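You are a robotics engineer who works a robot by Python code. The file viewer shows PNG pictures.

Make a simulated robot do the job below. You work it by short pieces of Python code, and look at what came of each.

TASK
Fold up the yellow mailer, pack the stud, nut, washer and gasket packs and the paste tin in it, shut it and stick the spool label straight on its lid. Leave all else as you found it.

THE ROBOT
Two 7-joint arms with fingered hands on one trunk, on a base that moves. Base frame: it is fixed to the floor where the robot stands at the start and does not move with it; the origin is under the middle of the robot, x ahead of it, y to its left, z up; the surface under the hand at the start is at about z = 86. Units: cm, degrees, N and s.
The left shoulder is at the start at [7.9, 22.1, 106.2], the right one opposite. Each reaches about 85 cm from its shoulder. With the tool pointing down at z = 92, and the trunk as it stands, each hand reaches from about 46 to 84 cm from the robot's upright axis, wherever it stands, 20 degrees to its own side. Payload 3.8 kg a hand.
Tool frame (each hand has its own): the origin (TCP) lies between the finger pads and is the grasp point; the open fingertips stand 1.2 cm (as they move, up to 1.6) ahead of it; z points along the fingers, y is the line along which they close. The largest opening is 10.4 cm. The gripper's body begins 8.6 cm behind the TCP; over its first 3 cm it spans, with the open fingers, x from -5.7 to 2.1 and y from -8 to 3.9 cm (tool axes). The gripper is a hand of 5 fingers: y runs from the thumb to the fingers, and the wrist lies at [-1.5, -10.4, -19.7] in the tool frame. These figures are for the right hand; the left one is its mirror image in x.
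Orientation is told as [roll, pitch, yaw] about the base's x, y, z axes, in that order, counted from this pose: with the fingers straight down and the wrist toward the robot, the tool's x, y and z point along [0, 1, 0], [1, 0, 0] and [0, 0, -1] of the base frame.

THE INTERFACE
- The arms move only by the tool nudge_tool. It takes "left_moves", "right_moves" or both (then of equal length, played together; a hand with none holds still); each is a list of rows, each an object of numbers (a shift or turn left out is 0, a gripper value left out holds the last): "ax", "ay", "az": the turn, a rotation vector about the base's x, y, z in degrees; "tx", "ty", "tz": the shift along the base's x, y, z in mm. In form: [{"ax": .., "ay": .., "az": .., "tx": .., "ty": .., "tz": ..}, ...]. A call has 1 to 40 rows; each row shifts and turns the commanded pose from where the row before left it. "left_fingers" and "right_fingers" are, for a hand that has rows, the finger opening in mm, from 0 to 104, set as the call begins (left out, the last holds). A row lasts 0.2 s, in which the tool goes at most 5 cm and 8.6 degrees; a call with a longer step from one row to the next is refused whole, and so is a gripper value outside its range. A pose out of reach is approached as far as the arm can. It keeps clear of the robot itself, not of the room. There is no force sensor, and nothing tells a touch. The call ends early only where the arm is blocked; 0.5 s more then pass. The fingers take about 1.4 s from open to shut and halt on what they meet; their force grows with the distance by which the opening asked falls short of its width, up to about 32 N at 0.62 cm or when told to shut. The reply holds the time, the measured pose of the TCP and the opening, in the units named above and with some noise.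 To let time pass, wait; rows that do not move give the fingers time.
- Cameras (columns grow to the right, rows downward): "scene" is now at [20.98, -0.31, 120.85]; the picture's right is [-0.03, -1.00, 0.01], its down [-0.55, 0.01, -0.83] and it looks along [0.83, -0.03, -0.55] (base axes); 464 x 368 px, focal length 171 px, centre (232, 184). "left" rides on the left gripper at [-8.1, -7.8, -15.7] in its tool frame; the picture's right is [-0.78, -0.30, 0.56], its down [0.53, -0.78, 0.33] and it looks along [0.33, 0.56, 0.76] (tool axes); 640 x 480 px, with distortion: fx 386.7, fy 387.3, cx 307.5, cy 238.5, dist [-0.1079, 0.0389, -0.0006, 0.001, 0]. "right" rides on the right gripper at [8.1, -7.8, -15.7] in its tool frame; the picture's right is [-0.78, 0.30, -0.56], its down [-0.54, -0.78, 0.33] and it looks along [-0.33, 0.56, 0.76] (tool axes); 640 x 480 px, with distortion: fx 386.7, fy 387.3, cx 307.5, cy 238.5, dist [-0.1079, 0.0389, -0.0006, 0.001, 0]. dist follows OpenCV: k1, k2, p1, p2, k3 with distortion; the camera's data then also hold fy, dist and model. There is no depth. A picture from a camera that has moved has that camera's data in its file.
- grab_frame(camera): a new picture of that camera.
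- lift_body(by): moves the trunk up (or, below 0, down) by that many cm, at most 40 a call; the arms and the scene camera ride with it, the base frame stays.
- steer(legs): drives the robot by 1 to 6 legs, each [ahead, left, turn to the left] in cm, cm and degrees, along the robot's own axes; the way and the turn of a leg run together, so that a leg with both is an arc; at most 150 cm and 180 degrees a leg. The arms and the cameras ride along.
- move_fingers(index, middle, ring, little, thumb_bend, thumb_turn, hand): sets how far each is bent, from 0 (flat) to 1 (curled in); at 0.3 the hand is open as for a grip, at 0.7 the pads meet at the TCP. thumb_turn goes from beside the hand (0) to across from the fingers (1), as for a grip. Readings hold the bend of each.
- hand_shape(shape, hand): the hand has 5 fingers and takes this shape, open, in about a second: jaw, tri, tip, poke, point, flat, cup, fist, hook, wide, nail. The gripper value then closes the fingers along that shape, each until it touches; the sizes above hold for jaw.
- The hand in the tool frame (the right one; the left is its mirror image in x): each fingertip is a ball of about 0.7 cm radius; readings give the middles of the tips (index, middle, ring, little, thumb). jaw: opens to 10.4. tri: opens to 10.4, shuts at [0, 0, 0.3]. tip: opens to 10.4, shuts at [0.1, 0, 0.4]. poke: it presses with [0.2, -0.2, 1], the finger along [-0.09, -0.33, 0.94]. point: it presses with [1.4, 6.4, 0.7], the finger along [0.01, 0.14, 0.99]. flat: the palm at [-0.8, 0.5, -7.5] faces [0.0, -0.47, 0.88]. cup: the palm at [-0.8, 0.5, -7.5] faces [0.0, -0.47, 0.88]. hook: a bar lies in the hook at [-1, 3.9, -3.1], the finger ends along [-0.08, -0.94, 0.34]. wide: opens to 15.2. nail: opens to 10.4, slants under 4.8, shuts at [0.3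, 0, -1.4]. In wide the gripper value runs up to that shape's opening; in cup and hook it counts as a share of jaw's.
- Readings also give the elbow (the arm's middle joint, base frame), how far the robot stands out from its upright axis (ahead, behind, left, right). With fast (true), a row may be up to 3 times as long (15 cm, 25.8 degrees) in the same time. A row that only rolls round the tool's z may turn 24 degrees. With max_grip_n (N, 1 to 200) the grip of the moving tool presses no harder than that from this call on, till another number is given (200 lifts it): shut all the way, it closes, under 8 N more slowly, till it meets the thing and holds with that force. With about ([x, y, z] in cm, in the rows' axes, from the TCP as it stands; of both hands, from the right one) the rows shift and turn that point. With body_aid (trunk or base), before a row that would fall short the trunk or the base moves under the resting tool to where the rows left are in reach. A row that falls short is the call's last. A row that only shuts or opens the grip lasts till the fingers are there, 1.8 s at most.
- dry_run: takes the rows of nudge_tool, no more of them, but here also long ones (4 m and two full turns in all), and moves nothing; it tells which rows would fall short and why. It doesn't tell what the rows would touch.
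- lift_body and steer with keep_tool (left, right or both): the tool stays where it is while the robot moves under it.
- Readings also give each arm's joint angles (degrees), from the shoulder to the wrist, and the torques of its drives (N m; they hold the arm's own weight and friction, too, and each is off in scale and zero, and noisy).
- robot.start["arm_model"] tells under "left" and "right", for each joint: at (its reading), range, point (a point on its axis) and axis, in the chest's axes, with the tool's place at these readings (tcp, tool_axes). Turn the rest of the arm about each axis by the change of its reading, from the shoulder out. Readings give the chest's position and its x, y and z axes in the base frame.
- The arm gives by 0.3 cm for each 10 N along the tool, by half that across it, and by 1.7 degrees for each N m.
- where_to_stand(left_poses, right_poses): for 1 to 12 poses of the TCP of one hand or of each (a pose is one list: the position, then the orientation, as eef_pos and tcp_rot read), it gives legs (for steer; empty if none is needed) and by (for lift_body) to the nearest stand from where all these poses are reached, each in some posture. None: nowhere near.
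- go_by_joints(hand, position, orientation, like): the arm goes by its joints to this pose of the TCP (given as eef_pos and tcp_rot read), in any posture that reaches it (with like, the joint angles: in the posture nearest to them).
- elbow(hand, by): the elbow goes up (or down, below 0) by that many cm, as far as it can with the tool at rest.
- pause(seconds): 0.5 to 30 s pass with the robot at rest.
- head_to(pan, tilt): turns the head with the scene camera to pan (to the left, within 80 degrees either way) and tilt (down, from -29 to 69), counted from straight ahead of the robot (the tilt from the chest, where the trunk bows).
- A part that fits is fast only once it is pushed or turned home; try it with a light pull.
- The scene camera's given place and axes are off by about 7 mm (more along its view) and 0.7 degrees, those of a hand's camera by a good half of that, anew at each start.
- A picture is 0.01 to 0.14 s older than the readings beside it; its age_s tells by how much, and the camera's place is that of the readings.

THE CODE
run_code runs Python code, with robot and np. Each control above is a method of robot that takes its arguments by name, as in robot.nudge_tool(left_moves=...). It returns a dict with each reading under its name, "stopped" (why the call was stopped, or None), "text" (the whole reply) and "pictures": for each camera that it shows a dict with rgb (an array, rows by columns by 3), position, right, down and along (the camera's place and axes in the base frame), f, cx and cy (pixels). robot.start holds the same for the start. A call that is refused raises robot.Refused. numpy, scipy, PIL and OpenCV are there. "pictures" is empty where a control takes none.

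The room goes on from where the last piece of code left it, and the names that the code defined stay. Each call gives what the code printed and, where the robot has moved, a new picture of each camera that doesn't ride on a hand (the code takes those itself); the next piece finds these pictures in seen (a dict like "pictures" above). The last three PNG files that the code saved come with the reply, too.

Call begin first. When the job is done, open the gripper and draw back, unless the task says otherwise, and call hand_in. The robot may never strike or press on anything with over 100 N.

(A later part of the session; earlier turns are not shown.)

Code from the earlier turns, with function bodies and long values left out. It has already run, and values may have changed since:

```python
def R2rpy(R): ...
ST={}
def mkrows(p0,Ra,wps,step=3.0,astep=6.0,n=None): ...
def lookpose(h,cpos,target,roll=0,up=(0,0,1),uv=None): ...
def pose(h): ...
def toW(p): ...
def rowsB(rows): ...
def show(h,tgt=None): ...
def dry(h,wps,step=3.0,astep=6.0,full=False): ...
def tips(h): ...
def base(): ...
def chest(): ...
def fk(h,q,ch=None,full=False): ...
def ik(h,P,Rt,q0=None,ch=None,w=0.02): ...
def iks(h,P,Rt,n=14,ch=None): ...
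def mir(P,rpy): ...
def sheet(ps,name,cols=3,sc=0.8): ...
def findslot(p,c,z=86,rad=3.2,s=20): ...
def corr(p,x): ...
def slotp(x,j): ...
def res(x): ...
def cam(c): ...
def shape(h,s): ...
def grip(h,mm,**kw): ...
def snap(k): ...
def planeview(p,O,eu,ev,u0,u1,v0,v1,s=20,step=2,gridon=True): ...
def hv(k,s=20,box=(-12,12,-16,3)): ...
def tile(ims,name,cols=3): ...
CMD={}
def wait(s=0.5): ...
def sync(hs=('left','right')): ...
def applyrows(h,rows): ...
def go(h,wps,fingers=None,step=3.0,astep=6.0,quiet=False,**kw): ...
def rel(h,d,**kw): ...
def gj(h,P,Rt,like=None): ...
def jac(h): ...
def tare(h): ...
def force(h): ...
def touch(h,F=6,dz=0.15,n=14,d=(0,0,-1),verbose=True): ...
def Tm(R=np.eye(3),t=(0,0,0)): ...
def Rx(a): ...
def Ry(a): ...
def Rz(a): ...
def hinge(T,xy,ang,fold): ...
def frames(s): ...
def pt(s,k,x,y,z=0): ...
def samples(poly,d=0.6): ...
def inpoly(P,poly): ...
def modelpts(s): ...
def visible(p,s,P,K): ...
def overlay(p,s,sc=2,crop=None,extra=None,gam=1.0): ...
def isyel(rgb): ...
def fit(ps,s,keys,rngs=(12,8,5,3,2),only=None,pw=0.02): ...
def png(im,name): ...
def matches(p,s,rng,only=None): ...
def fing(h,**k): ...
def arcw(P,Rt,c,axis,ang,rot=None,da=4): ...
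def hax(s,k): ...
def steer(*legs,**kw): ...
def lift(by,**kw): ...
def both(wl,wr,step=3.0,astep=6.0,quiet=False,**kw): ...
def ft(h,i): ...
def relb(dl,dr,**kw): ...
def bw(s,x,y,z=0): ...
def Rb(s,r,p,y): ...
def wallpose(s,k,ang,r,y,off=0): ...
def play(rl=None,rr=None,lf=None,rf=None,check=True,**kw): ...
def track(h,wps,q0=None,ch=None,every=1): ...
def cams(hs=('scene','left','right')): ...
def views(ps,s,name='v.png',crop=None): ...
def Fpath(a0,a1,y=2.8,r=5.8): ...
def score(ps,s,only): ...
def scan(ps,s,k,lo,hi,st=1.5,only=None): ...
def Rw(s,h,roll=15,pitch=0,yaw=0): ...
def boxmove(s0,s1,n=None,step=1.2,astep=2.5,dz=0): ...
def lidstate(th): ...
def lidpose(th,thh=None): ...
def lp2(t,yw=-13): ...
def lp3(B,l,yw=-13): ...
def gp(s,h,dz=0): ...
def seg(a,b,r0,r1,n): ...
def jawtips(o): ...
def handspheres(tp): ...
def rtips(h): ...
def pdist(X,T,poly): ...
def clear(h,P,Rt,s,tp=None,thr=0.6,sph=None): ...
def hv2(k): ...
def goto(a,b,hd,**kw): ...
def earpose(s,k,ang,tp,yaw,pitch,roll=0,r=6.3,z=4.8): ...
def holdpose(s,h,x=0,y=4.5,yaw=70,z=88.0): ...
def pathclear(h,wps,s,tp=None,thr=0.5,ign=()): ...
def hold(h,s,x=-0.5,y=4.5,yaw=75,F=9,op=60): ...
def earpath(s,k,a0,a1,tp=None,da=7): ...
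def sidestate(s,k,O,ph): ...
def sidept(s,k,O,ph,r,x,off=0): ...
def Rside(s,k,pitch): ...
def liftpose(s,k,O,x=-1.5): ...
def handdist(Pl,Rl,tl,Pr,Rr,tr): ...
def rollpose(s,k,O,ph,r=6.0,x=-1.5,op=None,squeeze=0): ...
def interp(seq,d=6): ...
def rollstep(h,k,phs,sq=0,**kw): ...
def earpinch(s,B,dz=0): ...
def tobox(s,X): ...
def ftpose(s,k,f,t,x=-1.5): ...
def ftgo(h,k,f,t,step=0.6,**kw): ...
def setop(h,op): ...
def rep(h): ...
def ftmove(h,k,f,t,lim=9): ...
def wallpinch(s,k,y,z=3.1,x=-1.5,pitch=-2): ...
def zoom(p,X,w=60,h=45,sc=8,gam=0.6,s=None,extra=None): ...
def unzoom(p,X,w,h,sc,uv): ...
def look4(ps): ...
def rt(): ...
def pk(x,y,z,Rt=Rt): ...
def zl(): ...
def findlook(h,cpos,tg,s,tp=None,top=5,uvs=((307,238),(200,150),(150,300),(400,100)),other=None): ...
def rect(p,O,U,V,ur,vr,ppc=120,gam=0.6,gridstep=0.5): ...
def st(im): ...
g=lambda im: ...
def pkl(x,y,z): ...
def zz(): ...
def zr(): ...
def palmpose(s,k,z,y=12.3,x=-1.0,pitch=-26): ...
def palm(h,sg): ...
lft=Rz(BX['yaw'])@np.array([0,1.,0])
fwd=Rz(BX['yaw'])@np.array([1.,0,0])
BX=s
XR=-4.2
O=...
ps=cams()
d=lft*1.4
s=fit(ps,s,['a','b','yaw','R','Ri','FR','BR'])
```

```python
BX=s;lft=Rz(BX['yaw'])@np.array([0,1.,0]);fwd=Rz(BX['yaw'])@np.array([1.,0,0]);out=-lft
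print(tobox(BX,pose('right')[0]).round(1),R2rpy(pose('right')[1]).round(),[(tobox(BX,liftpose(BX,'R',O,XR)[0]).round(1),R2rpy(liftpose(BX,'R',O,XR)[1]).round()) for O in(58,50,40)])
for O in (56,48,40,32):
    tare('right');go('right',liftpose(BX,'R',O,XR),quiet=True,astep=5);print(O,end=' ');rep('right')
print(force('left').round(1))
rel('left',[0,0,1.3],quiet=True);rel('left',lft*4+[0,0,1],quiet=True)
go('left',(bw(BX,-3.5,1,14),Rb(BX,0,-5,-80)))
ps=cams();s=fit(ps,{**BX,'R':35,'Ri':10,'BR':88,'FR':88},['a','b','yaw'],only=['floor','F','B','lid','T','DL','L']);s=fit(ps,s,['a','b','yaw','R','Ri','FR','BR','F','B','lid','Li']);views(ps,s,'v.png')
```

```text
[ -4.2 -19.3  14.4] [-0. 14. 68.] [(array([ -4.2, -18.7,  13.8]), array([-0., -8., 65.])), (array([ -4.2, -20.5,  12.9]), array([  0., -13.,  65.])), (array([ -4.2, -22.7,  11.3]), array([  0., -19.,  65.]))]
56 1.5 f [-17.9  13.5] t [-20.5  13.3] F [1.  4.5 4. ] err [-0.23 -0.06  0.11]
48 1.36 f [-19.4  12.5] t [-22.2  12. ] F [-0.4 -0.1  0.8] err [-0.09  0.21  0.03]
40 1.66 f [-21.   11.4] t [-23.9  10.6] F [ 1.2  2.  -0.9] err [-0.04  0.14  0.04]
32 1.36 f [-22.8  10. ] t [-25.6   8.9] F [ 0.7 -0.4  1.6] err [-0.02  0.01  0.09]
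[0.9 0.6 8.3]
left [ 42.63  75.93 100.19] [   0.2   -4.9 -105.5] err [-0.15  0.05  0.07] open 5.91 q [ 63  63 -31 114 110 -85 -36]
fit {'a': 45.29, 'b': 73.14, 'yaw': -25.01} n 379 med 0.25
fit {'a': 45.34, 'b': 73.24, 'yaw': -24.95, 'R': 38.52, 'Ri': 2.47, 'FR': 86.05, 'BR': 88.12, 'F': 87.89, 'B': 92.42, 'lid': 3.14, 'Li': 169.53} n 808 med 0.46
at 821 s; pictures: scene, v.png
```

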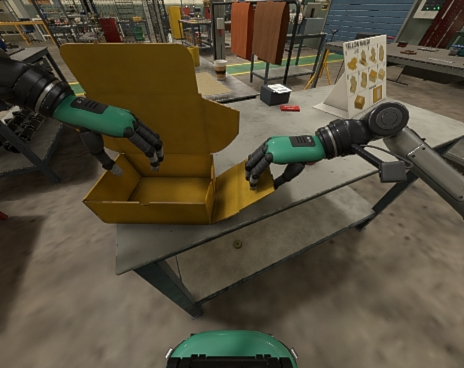

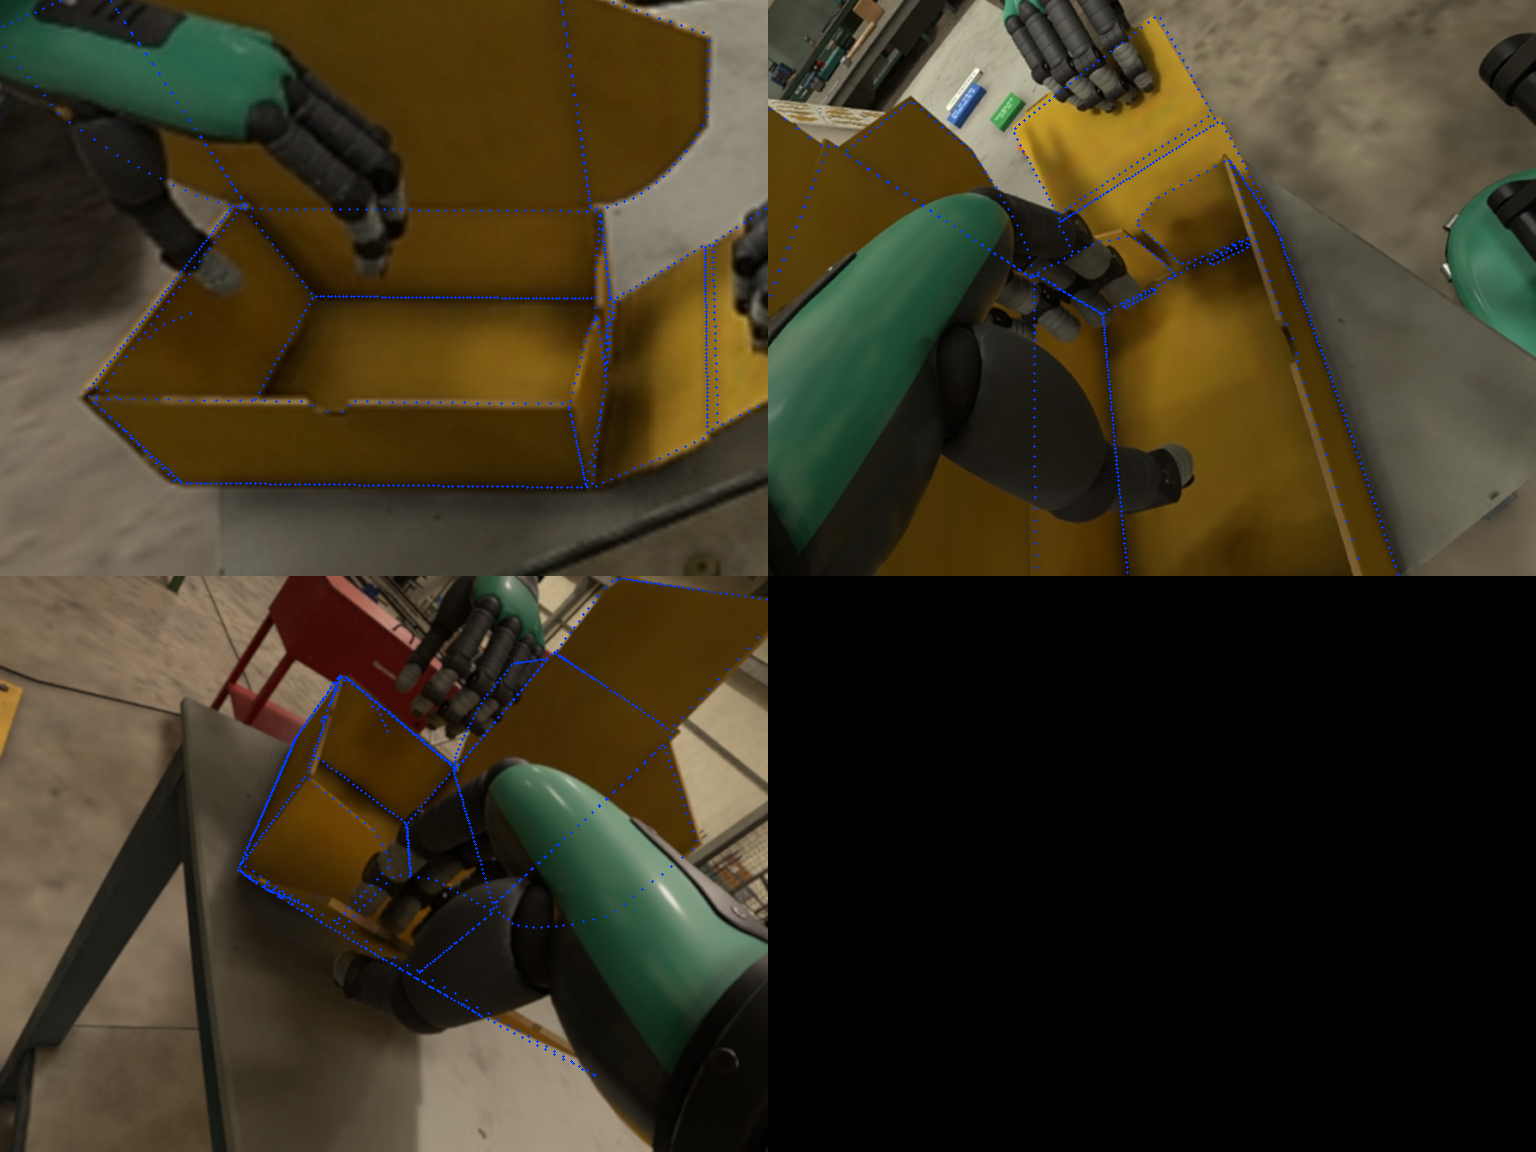

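```python
BX=s;lft=Rz(BX['yaw'])@np.array([0,1.,0]);fwd=Rz(BX['yaw'])@np.array([1.,0,0]);out=-lft
rel('left',[0,0,2],quiet=True)
go('right',(sidept(BX,'R',38,5,5.8,XR),CMD['right'][1]),quiet=True)
grip('right',0,max_grip_n=16);wait(0.8);rep('right')
d=np.array([-1.2,-6.5,0])
both((CMD['left'][0]+d,None),(CMD['right'][0]+d,None),step=0.8,quiet=True)
ps=cams();s=dict(BX);s['a']+=d[0];s['b']+=d[1]
s=fit(ps,s,['a','b','yaw'],only=['floor','F','B','lid','T','DL','L']);s=fit(ps,s,['a','b','yaw','R','Ri','FR','BR','F','B','lid','Li']);views(ps,s,'v.png');BX=s
lft=Rz(BX['yaw'])@np.array([0,1.,0]);fwd=Rz(BX['yaw'])@np.array([1.,0,0]);out=-lft
TP=jawtips(75);Rl_=Rb(BX,0,0,-90)
def lidx(x,y,z): return (bw(BX,x,y,z)-Rl_@(TP[0]*[-1,1,1]),Rl_)
for w in(lidx(-2.45,-14.2,11),lidx(-2.45,-14.2,4.8),lidx(-2.45,-7.8,4.8)):
    print(clear('left',*w,BX,TP,0.6),handdist(*w,TP,*pose('right'),rtips('right')),ik('left',*w,np.array(ST['left_joint angles']),None))
```

```text
0.31 f [-23.6   9.9] t [-24.9   9.5] F [0.3 1.5 1.3] err [-0.01  0.01  0.08]
fit {'a': 44.78, 'b': 66.57, 'yaw': -26.52} n 412 med 0.26
fit {'a': 44.66, 'b': 66.37, 'yaw': -26.78, 'R': 37.55, 'Ri': 4.8, 'FR': 85.19, 'BR': 89.04, 'F': 88.54, 'B': 88.29, 'lid': 2.7, 'Li': 169.22} n 895 med 0.46
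 f1-f1 5.8 (array([ 91.75616909,  36.69926177, -68.11903118,  99.24404621,
       104.54838016, -75.60949027, -31.76680357]), np.float64(0.00036263336990050867))
FR:tip1 0.3,tip0 0.4 | BR:f3 0.5 f1-f1 6.4 (array([ 83.72924938,  37.37095172, -68.55746671, 100.54055787,
        98.75036411, -71.82681585, -34.38057613]), np.float64(0.0002705962688735133))
 f1-f1 12.4 (array([ 81.77890447,  46.61505029, -65.88505017, 102.57811386,
       103.2948869 , -74.04401318, -41.438497  ]), np.float64(0.00031565549883775834))
at 827 s; pictures: scene, v.png
```

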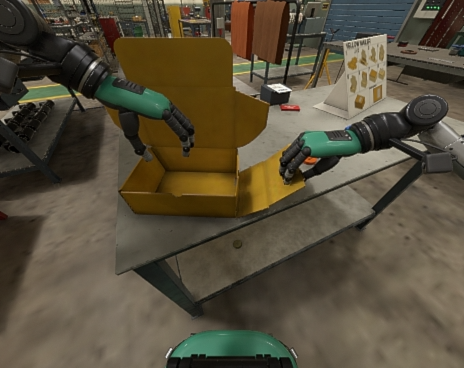

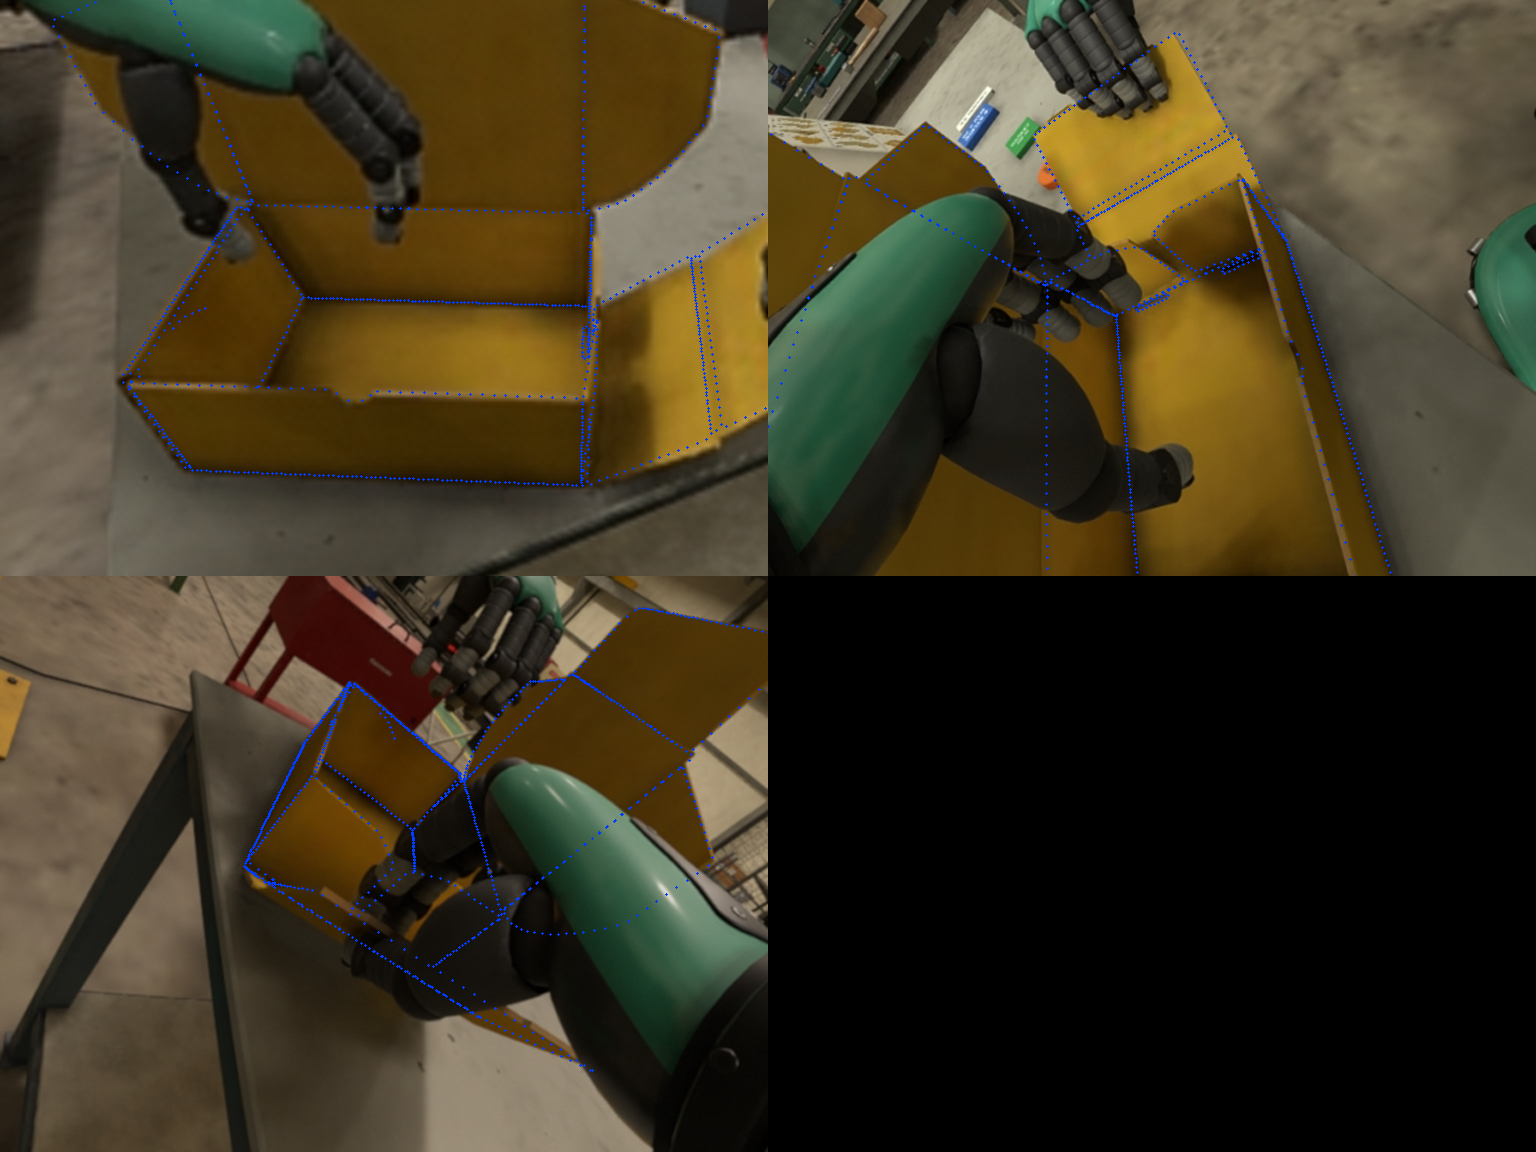

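```python
w=[lidx(-3.5,-12,13),lidx(-2.45,-14.6,10.5),lidx(-2.45,-14.6,4.9)]
print(pathclear('left',w,BX,TP,0.3));go('left',w,fingers=75)
print(tobox(BX,tips('left')).round(1))
for y in np.arange(-13.4,-7.7,1.1):
    tare('left');go('left',lidx(-2.45,y,4.9),quiet=True);print(round(y,1),end=' ')
    if rep('left')>7: break
ps=cams();s=fit(ps,{**BX,'FR':130,'BR':130},['a','b','yaw'],only=['floor','F','B','lid','T','DL','L']);s=scan(ps,s,'FR',85,160);s=scan(ps,s,'BR',85,160);views(ps,s,'v.png')
```

```text
True
left [38.48 58.1  91.3 ] [ 1.000e-01 -2.000e-01 -1.169e+02] err [ 0.05 -0.04 -0.07] open 7.32 q [ 72  32 -54 100  90 -81 -34]
[[ -2.4 -14.6   4.8]
 [ -0.7 -14.7   4.8]
 [  1.  -14.7   5.2]
 [  2.4 -14.8   6.5]
 [ -1.7  -5.5   4.8]]
-13.4 7.33 f [-13.6   4.8] t [-4.5  4.9] F [ 0.6 -0.4  0.6] err [ 0.04 -0.16 -0.03]
-12.3 7.38 f [-12.5   4.8] t [-3.3  4.8] F [-0.1 -0.8 -0.1] err [-0.13 -0.05 -0.09]
-11.2 7.52 f [-11.2   4.8] t [-2.1  4.8] F [ 0.6 -0.1 -0.6] err [-0.07  0.12 -0.08]
-10.1 7.53 f [-10.3   4.8] t [-1.1  4.9] F [-0.2 -0.7  0.5] err [-0.11 -0.06 -0.04]
-9.0 7.46 f [-9.  5.] t [0.2 5. ] F [ 0.  -0.7  0. ] err [0.   0.1  0.11]
-7.9 7.41 f [-8.1  5. ] t [1.1 5.1] F [ 0.3 -0.1 -0.7] err [-0.11 -0.06  0.17]
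fit {'a': 44.73, 'b': 66.49, 'yaw': -27.12} n 493 med 0.46
scan FR [(133.0, 62), (140.5, 57), (91.0, 44)] med 36
scan BR [(128.5, 35), (137.5, 33), (107.5, 24)] med 20
at 833 s; pictures: scene, v.png
```

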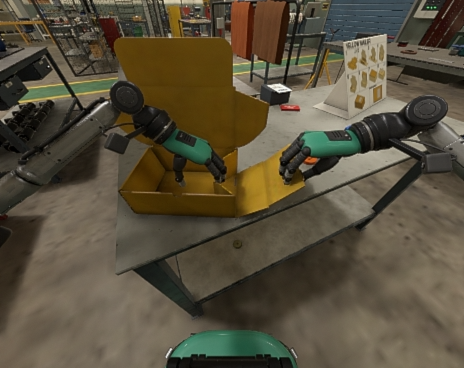

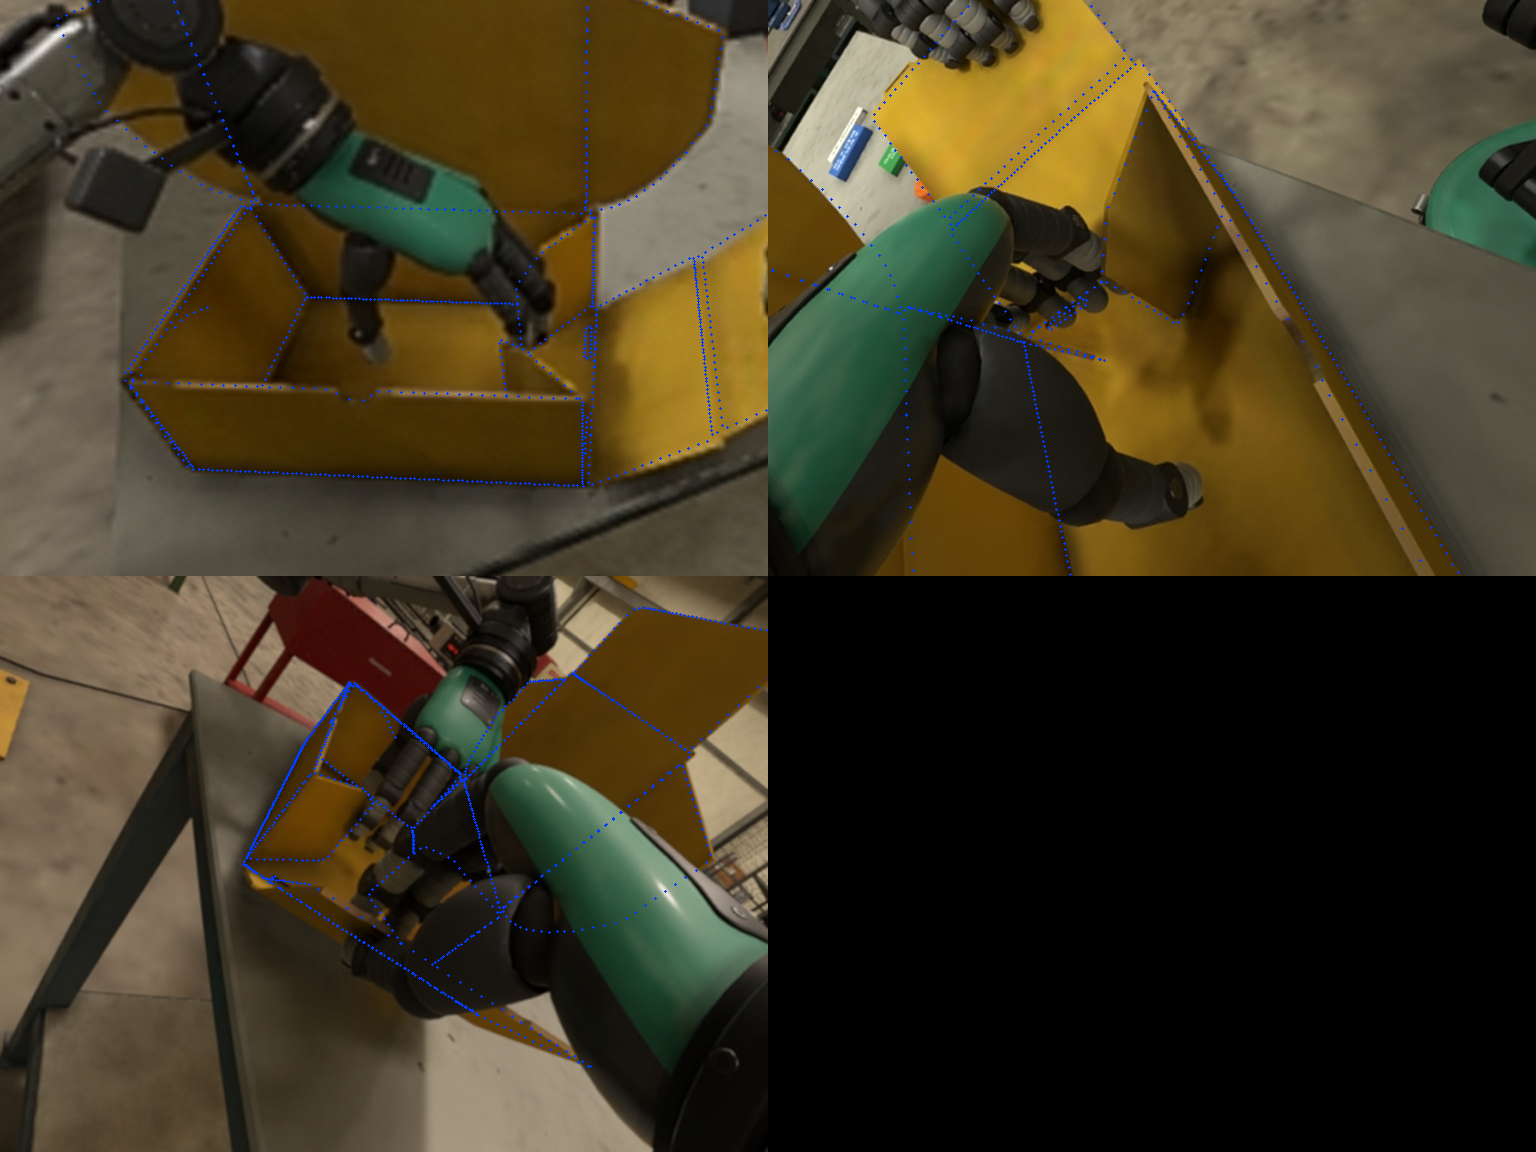

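```python
BX=s;lft=Rz(BX['yaw'])@np.array([0,1.,0]);fwd=Rz(BX['yaw'])@np.array([1.,0,0]);out=-lft
go('left',lidx(-2.35,-7.2,4.9),quiet=True)
go('left',[lidx(-2.45,-13.6,4.9)],step=1.5,quiet=True);go('left',[lidx(-2.45,-13.8,10.5),lidx(-3.5,-4,14)],quiet=True)
ps=cams();s=fit(ps,{**BX,'FR':96,'BR':96},['a','b','yaw'],only=['floor','F','B','lid','T','DL','L']);s=scan(ps,s,'FR',80,115);s=scan(ps,s,'BR',80,115);s=fit(ps,s,['a','b','yaw','R','Ri','FR','BR','F','B','lid','Li']);views(ps,s,'v.png')
```

```text
fit {'a': 45.11, 'b': 65.29, 'yaw': -25.89} n 113 med 0.53
scan FR [(87.5, 41), (114.5, 40), (111.5, 39)] med 33
scan BR [(86.0, 35), (102.5, 27), (96.5, 23)] med 21
fit {'a': 46.5, 'b': 64.31, 'yaw': -30.42, 'R': 35.68, 'Ri': 8.9, 'FR': 88.99, 'BR': 91.57, 'F': 83.49, 'B': 95.22, 'lid': -11.09, 'Li': 167.88} n 498 med 0.55
at 837 s; pictures: scene, v.png
```

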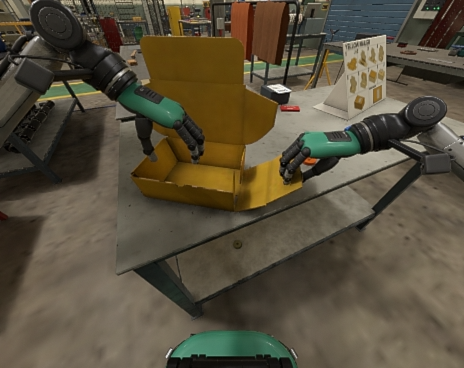

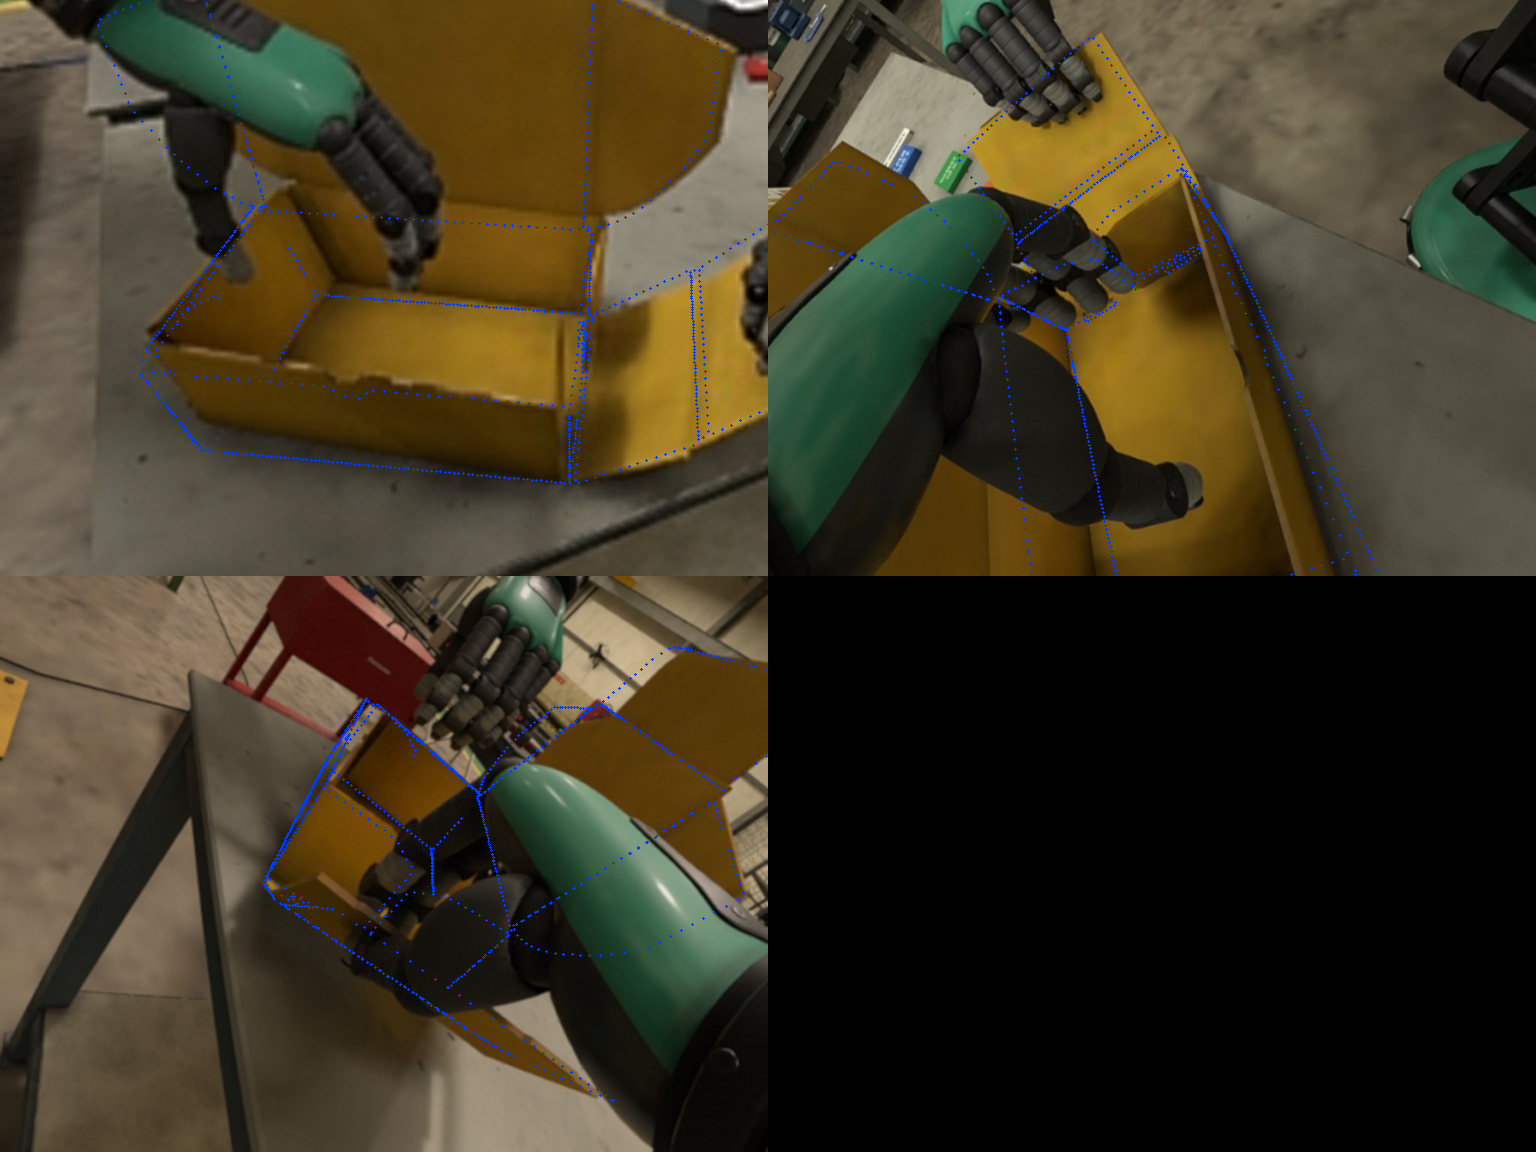

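```python
def refit(s,ps=None,extra=(),yaws=(0,),shifts=((0,0),),name='v.png',keys=('F','B','lid')):
    ps=ps or cams();best=None;body=['floor','F','B','lid','T','DL','DR','L']
    for dy in yaws:
        for dx,dl in shifts:
            t=dict(s);t['yaw']+=dy;c=bw(s,dx,dl,0);t['a'],t['b']=c[:2]
            sc=score(ps,t,['floor','F','L'])
            if best is None or sc>best[0]: best=(sc,t)
    t=fit(ps,best[1],['a','b','yaw'],only=['floor','F','L'],rngs=(12,8,5))
    t=fit(ps,t,['a','b','yaw']+list(keys)+list(extra));views(ps,t,name);return t
def setbx(s):
    global BX,lft,fwd,out
    BX=s;lft=Rz(BX['yaw'])@np.array([0,1.,0]);fwd=Rz(BX['yaw'])@np.array([1.,0,0]);out=-lft
s0={**s,'F':84,'B':80,'lid':4,'Li':155,'L':86,'FR':92,'BR':92}
s=refit(s0,ps,extra=('R','Ri','FR','BR','Li','L'),yaws=np.arange(-7,0.1,1),shifts=[(x,y) for x in np.arange(0,2.6,.5) for y in np.arange(-2,.6,.5)])
```

```text
fit {'a': 47.65, 'b': 63.8, 'yaw': -36.02} n 443 med 0.74
fit {'a': 47.51, 'b': 63.62, 'yaw': -35.81, 'F': 82.93, 'B': 88.03, 'lid': 2.25, 'R': 33.73, 'Ri': 15.39, 'FR': 97.36, 'BR': 93.41, 'Li': 167.81, 'L': 86.37} n 1115 med 0.47
at 837 s; pictures: v.png
```

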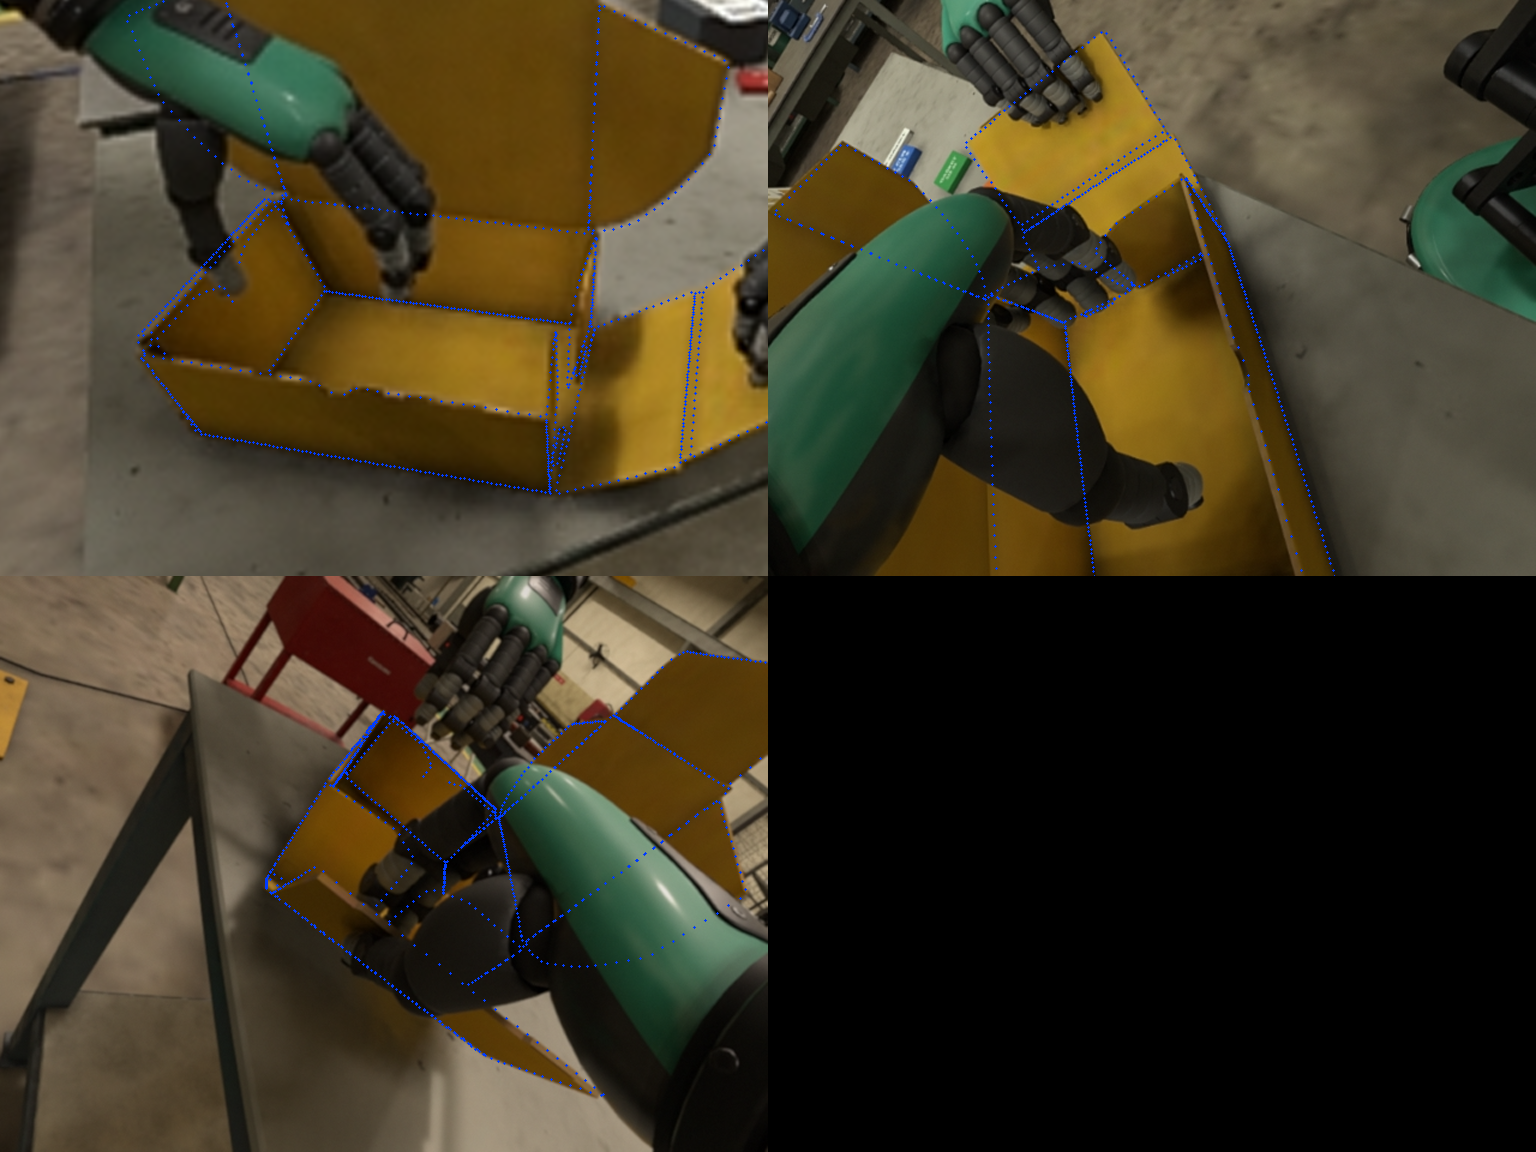

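```python
setbx(s)
rel('left',[0,0,2]-fwd*2,quiet=True)
c=bw(BX,0,4,0);P0,R0_=CMD['right'];w=[]
for i in range(1,13):
    Q=Rz(i*1.1);w.append((c+Q@(P0-c)+np.array([-0.2*i,0.1*i,0]),Rz(i*0.6)@R0_))
go('right',w)
s={**BX,'yaw':BX['yaw']+12};p_=c+Rz(13.2)@(bw(BX,0,0,0)-c)+[-2.4,1.2,0];s['a'],s['b']=p_[:2]
s=refit(s,None,extra=('R','Ri','FR','BR','Li','L'),yaws=np.arange(-5,4.1,1),shifts=[(x,y) for x in np.arange(-1.5,1.6,.75) for y in np.arange(-1.5,1.6,.75)])
```

```text
right [32.75 43.52 95.74] [  0.  -24.8  71.6] err [-0.07 -0.03 -0.21] open 0.16 q [ 56  50 -31  95 119 -84 -61]
fit {'a': 46.41, 'b': 64.01, 'yaw': -24.33} n 422 med 0.44
fit {'a': 46.42, 'b': 64.04, 'yaw': -24.33, 'F': 82.86, 'B': 87.83, 'lid': 2.12, 'R': 32.92, 'Ri': 16.52, 'FR': 96.95, 'BR': 93.73, 'Li': 165.67, 'L': 85.49} n 1090 med 0.46
at 840 s; pictures: scene, v.png
```

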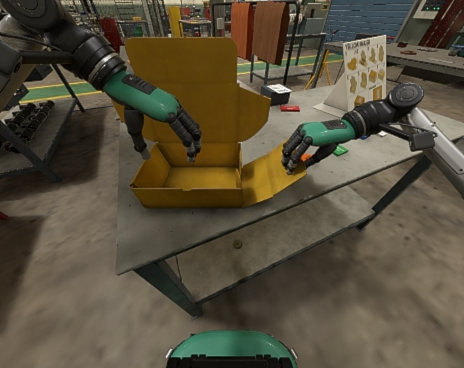

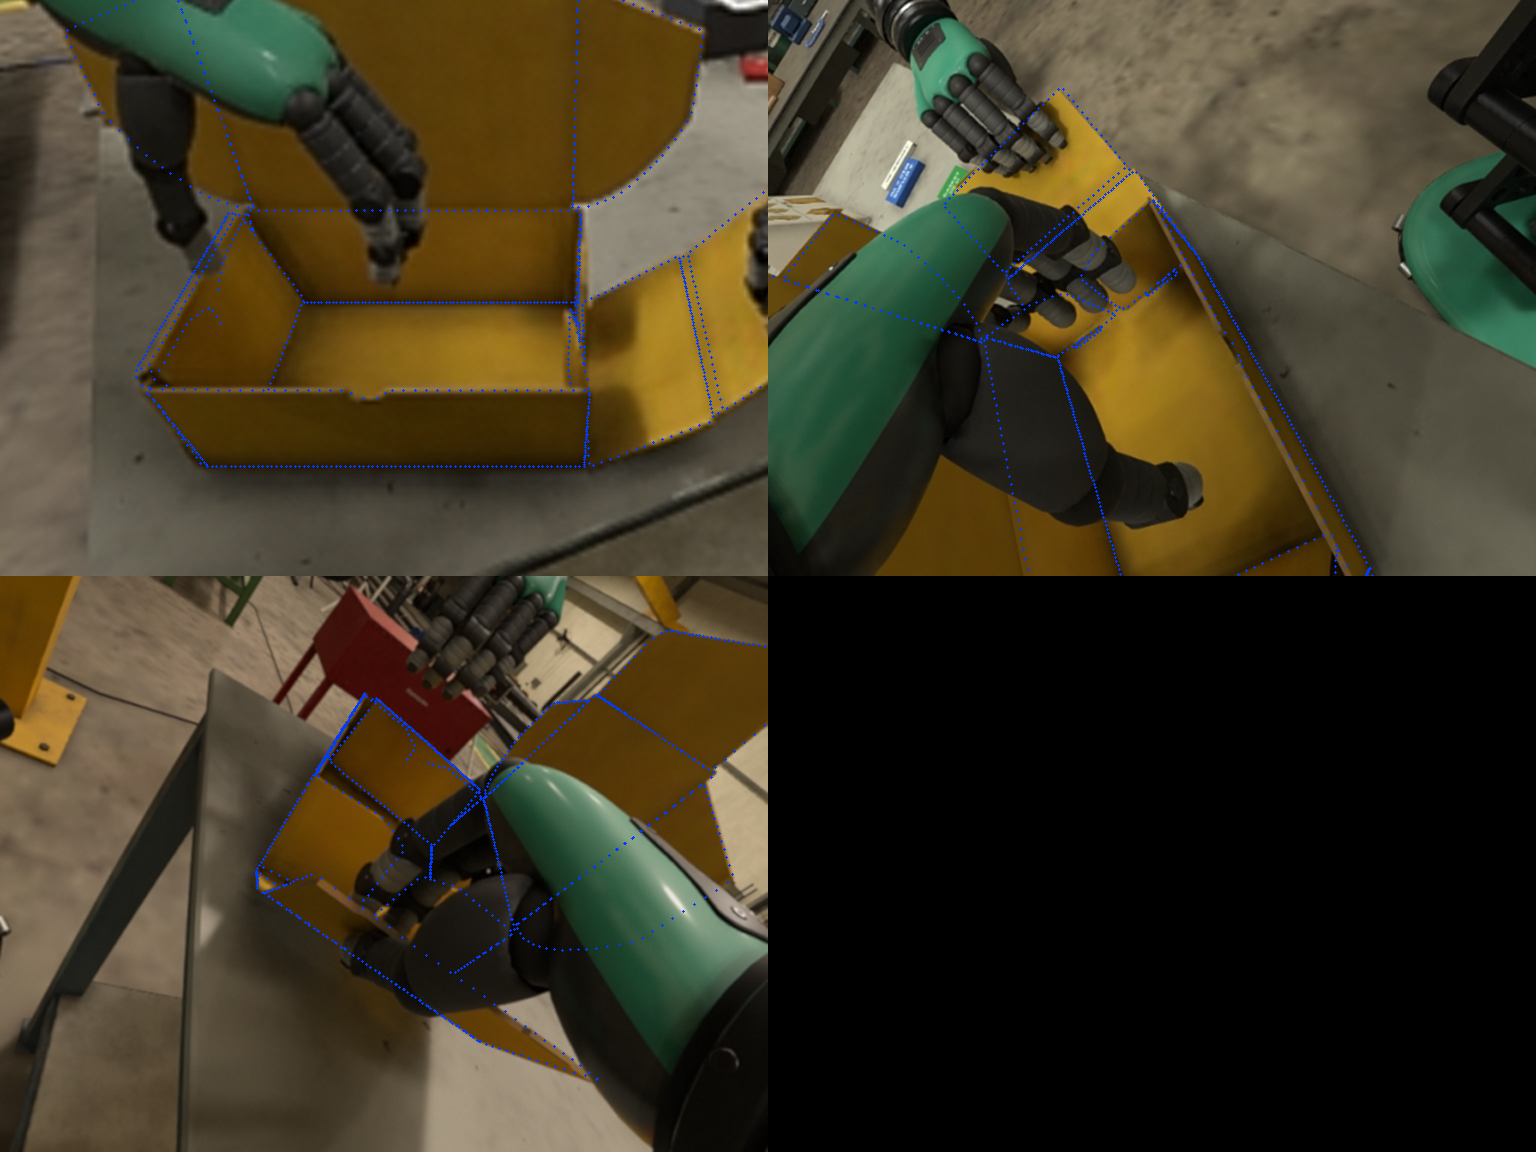

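```python
setbx(s)
def fpinch(s,F,y=5,h='left',r=6.2): return wallpose(s,'F',F,r,-y),Rw(s,h,18)
P,R=fpinch(BX,BX['F']);print(tobox(BX,P),R2rpy(R),clear('left',P,R,BX,jawtips(36),0.6))
w=[(P+[0,0,8],R),(P,R)];print(dry('left',w),pathclear('left',w,BX,jawtips(36),0.3));track('left',w)
```

```text
[-9.07025875  5.          6.15196728] [-18.           0.         -24.32971481] 
every row is in reach True
[ 40.2  72.3 100.3] [-18.   0. -24.] [ 92  75 -64 139  75 -73  72] e 0.00 elb [ 30. 115. 110.]
[40.2 72.3 92.3] [-18.   0. -24.] [ 75  77 -64 141  59 -65  74] e 0.00 elb [ 29. 116. 108.]
at 840 s; pictures: scene
```

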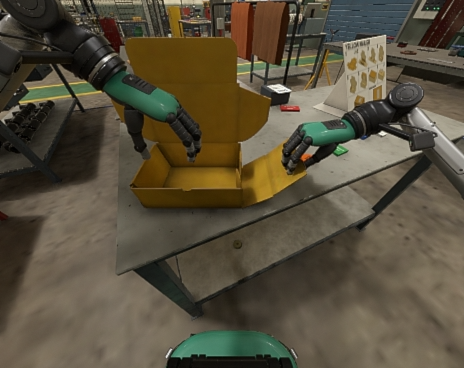

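```python
go('left',w[0],fingers=36);go('left',w[1])
grip('left',0,max_grip_n=16);wait(0.8)
setop('right',16)
tare('left');dz=0
for i in range(8):
    dz-=0.12;rel('left',[0,0,-0.12],quiet=True);f=force('left')
    if f[2]>9: break
print(dz,f.round(1))
for F in (85,87,89,90.5):
    P,R=fpinch(BX,F);go('left',(P+[0,0,dz],R),quiet=True);print(F,(force('left')@Rz(BX['yaw'])).round(1))
s=refit({**BX,'F':89},None,extra=('R','Ri','FR','BR','Li','L'))
```

```text
left [ 40.23  72.27 100.31] [-17.9   0.  -24.4] err [ 0.02 -0.06  0.04] open 3.75 q [ 70  69 -40 139  71 -81  69]
left [40.32 72.42 92.43] [-17.9   0.  -24.6] err [0.1  0.09 0.16] open 3.75 q [ 58  73 -45 141  59 -70  71]
-0.6 [-0.6  0.6 10.3]
85 [ 0.2 -0.8 11.1]
87 [0.4 0.4 9.3]
89 [-1.7  1.4  9.2]
90.5 [-2.   1.5  9.3]
fit {'a': 45.87, 'b': 64.17, 'yaw': -22.1} n 427 med 0.45
fit {'a': 45.97, 'b': 64.42, 'yaw': -22.12, 'F': 92.21, 'B': 85.88, 'lid': 5.06, 'R': 35.83, 'Ri': 5.82, 'FR': 95.73, 'BR': 89.79, 'Li': 171.81, 'L': 87.49} n 982 med 0.37
at 853 s; pictures: scene, v.png
```

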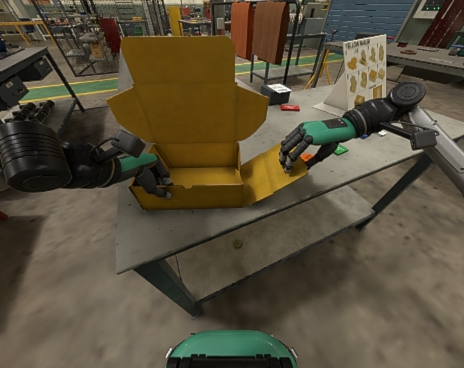

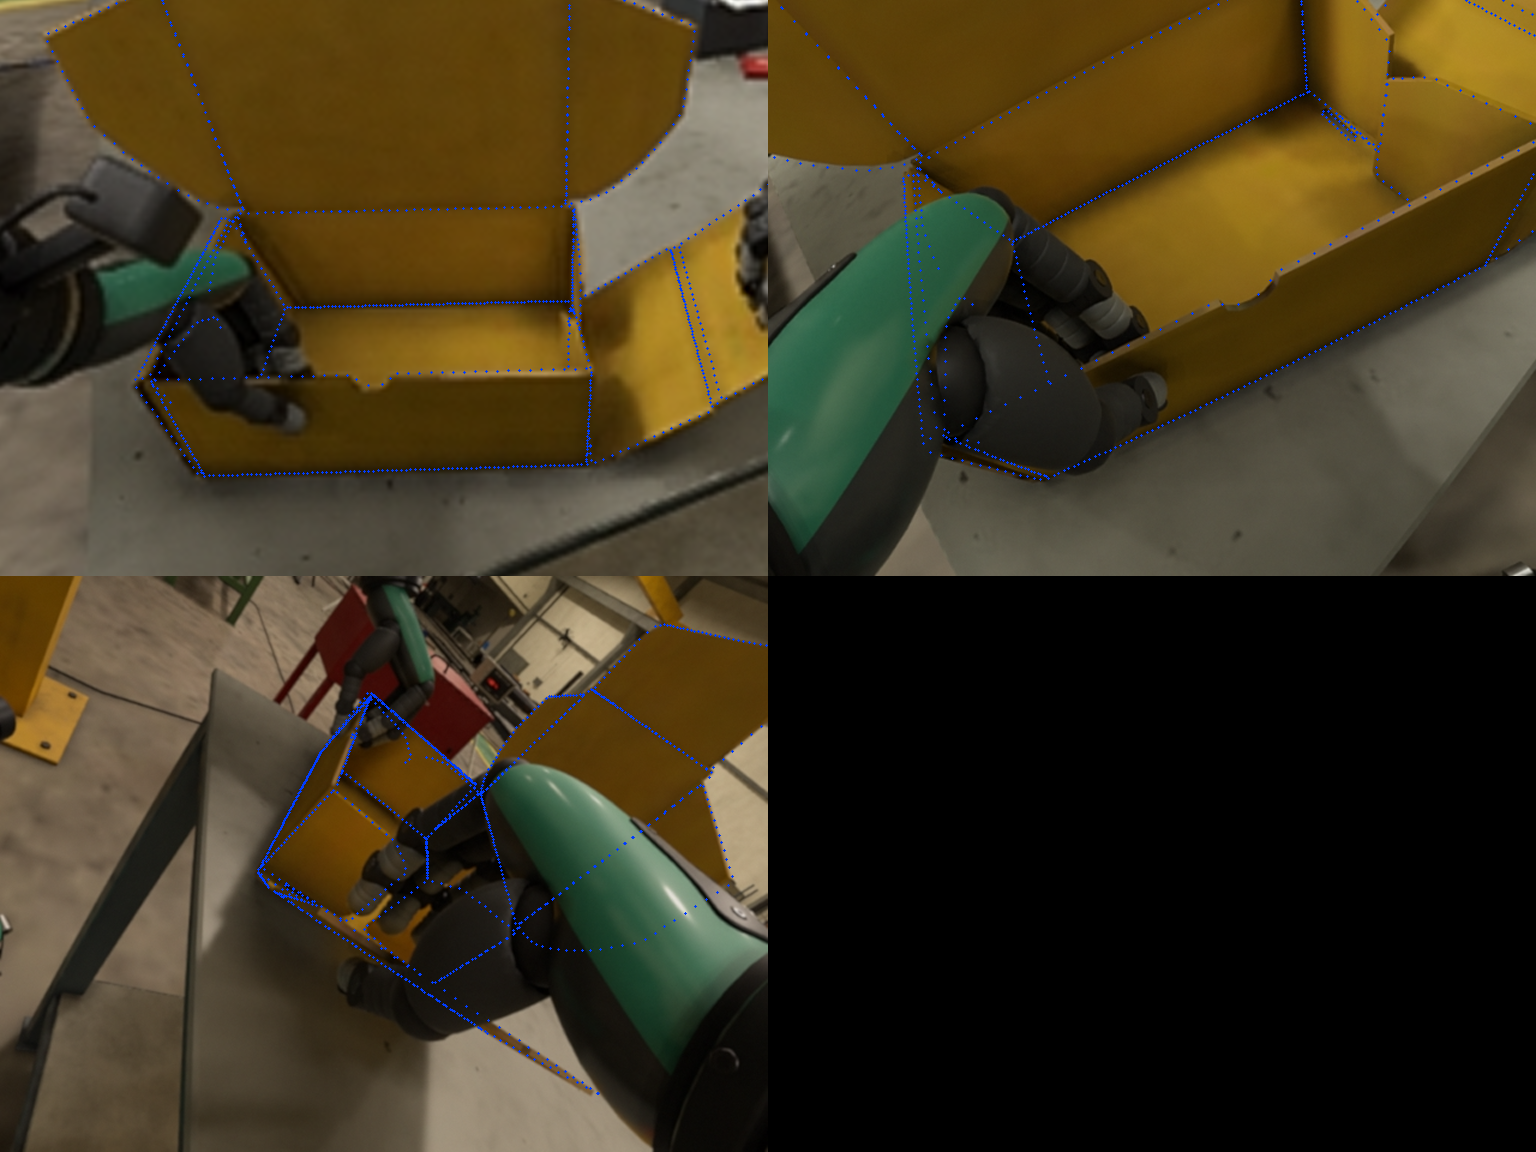

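```python
setbx(s)
def qfit(s,keys,hs=('scene','left','right')):
    ps=cams(hs);return fit(ps,s,['a','b','yaw']+keys,rngs=(8,5,3,2)),ps
for O in (34,42,50,58,64,70,76,82,88,93):
    tare('right');go('right',liftpose(BX,'R',O,XR),quiet=True,step=1.2,astep=3);print(O,end=' ');F=rep('right')
    if O>=50:
        s,ps=qfit({**BX,'R':O,'Ri':20},['R','Ri','B'])
        if np.hypot(s['a']-BX['a'],s['b']-BX['b'])>0.7 or abs(s['R']-O)>7: print('off');break
views(ps,s,'v.png')
```

```text
34 1.81 f [-22.4  10.2] t [-25.4   9.1] F [-0.5 -0.5  0.7] err [-0.09 -0.06 -0.16]
42 1.82 f [-21.   11.6] t [-24.   10.7] F [-0.4 -0.4 -0.5] err [-0.24 -0.13 -0.16]
50 1.75 f [-19.2  12.7] t [-22.2  12.1] F [-0.5 -0.6 -0.1] err [-0.16 -0.07 -0.16]
fit {'a': 45.99, 'b': 64.42, 'yaw': -21.93, 'R': 51.83, 'Ri': 8.25, 'B': 85.8} n 945 med 0.47
58 1.65 f [-17.2  13.4] t [-20.2  13. ] F [-0.6 -1.5  0.6] err [-0.23  0.12 -0.24]
fit {'a': 46.04, 'b': 64.39, 'yaw': -22.04, 'R': 58.49, 'Ri': 16.78, 'B': 85.94} n 876 med 0.51
64 2.02 f [-15.8  14.1] t [-19.2  13.8] F [-0.4 -0.1 -0.8] err [-0.2   0.04 -0.03]
fit {'a': 45.98, 'b': 64.4, 'yaw': -21.85, 'R': 63.66, 'Ri': 21.45, 'B': 86.28} n 832 med 0.49
70 2.01 f [-14.5  14.4] t [-18.   14.4] F [-0.6  0.   0.3] err [-0.37 -0.14  0.01]
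fit {'a': 46.04, 'b': 64.37, 'yaw': -22.03, 'R': 68.29, 'Ri': 22.63, 'B': 86.26} n 855 med 0.48
76 2.02 f [-12.7  14.4] t [-16.2  14.7] F [ 0.1  0.1 -0.7] err [-0.2   0.02 -0.07]
fit {'a': 46.01, 'b': 64.36, 'yaw': -21.78, 'R': 73.97, 'Ri': 23.6, 'B': 85.27} n 790 med 0.51
82 2.02 f [-11.3  14.4] t [-14.7  14.8] F [-0.2  0.1  0.3] err [-0.13 -0.09 -0.11]
fit {'a': 46.01, 'b': 64.32, 'yaw': -21.78, 'R': 80.93, 'Ri': 18.18, 'B': 85.73} n 861 med 0.51
88 2.02 f [-9.8 14.1] t [-13.2  14.8] F [ 0.4  0.2 -0.5] err [-0.13 -0.13 -0.2 ]
fit {'a': 45.99, 'b': 64.33, 'yaw': -21.85, 'R': 87.45, 'Ri': 21.89, 'B': 86.17} n 863 med 0.49
93 2.09 f [-8.6 13.8] t [-12.   14.7] F [-0.6 -0.5  0.2] err [-0.16 -0.22 -0.17]
fit {'a': 46.01, 'b': 64.37, 'yaw': -21.78, 'R': 91.77, 'Ri': 22.19, 'B': 85.53} n 860 med 0.54
at 862 s; pictures: scene, v.png
```

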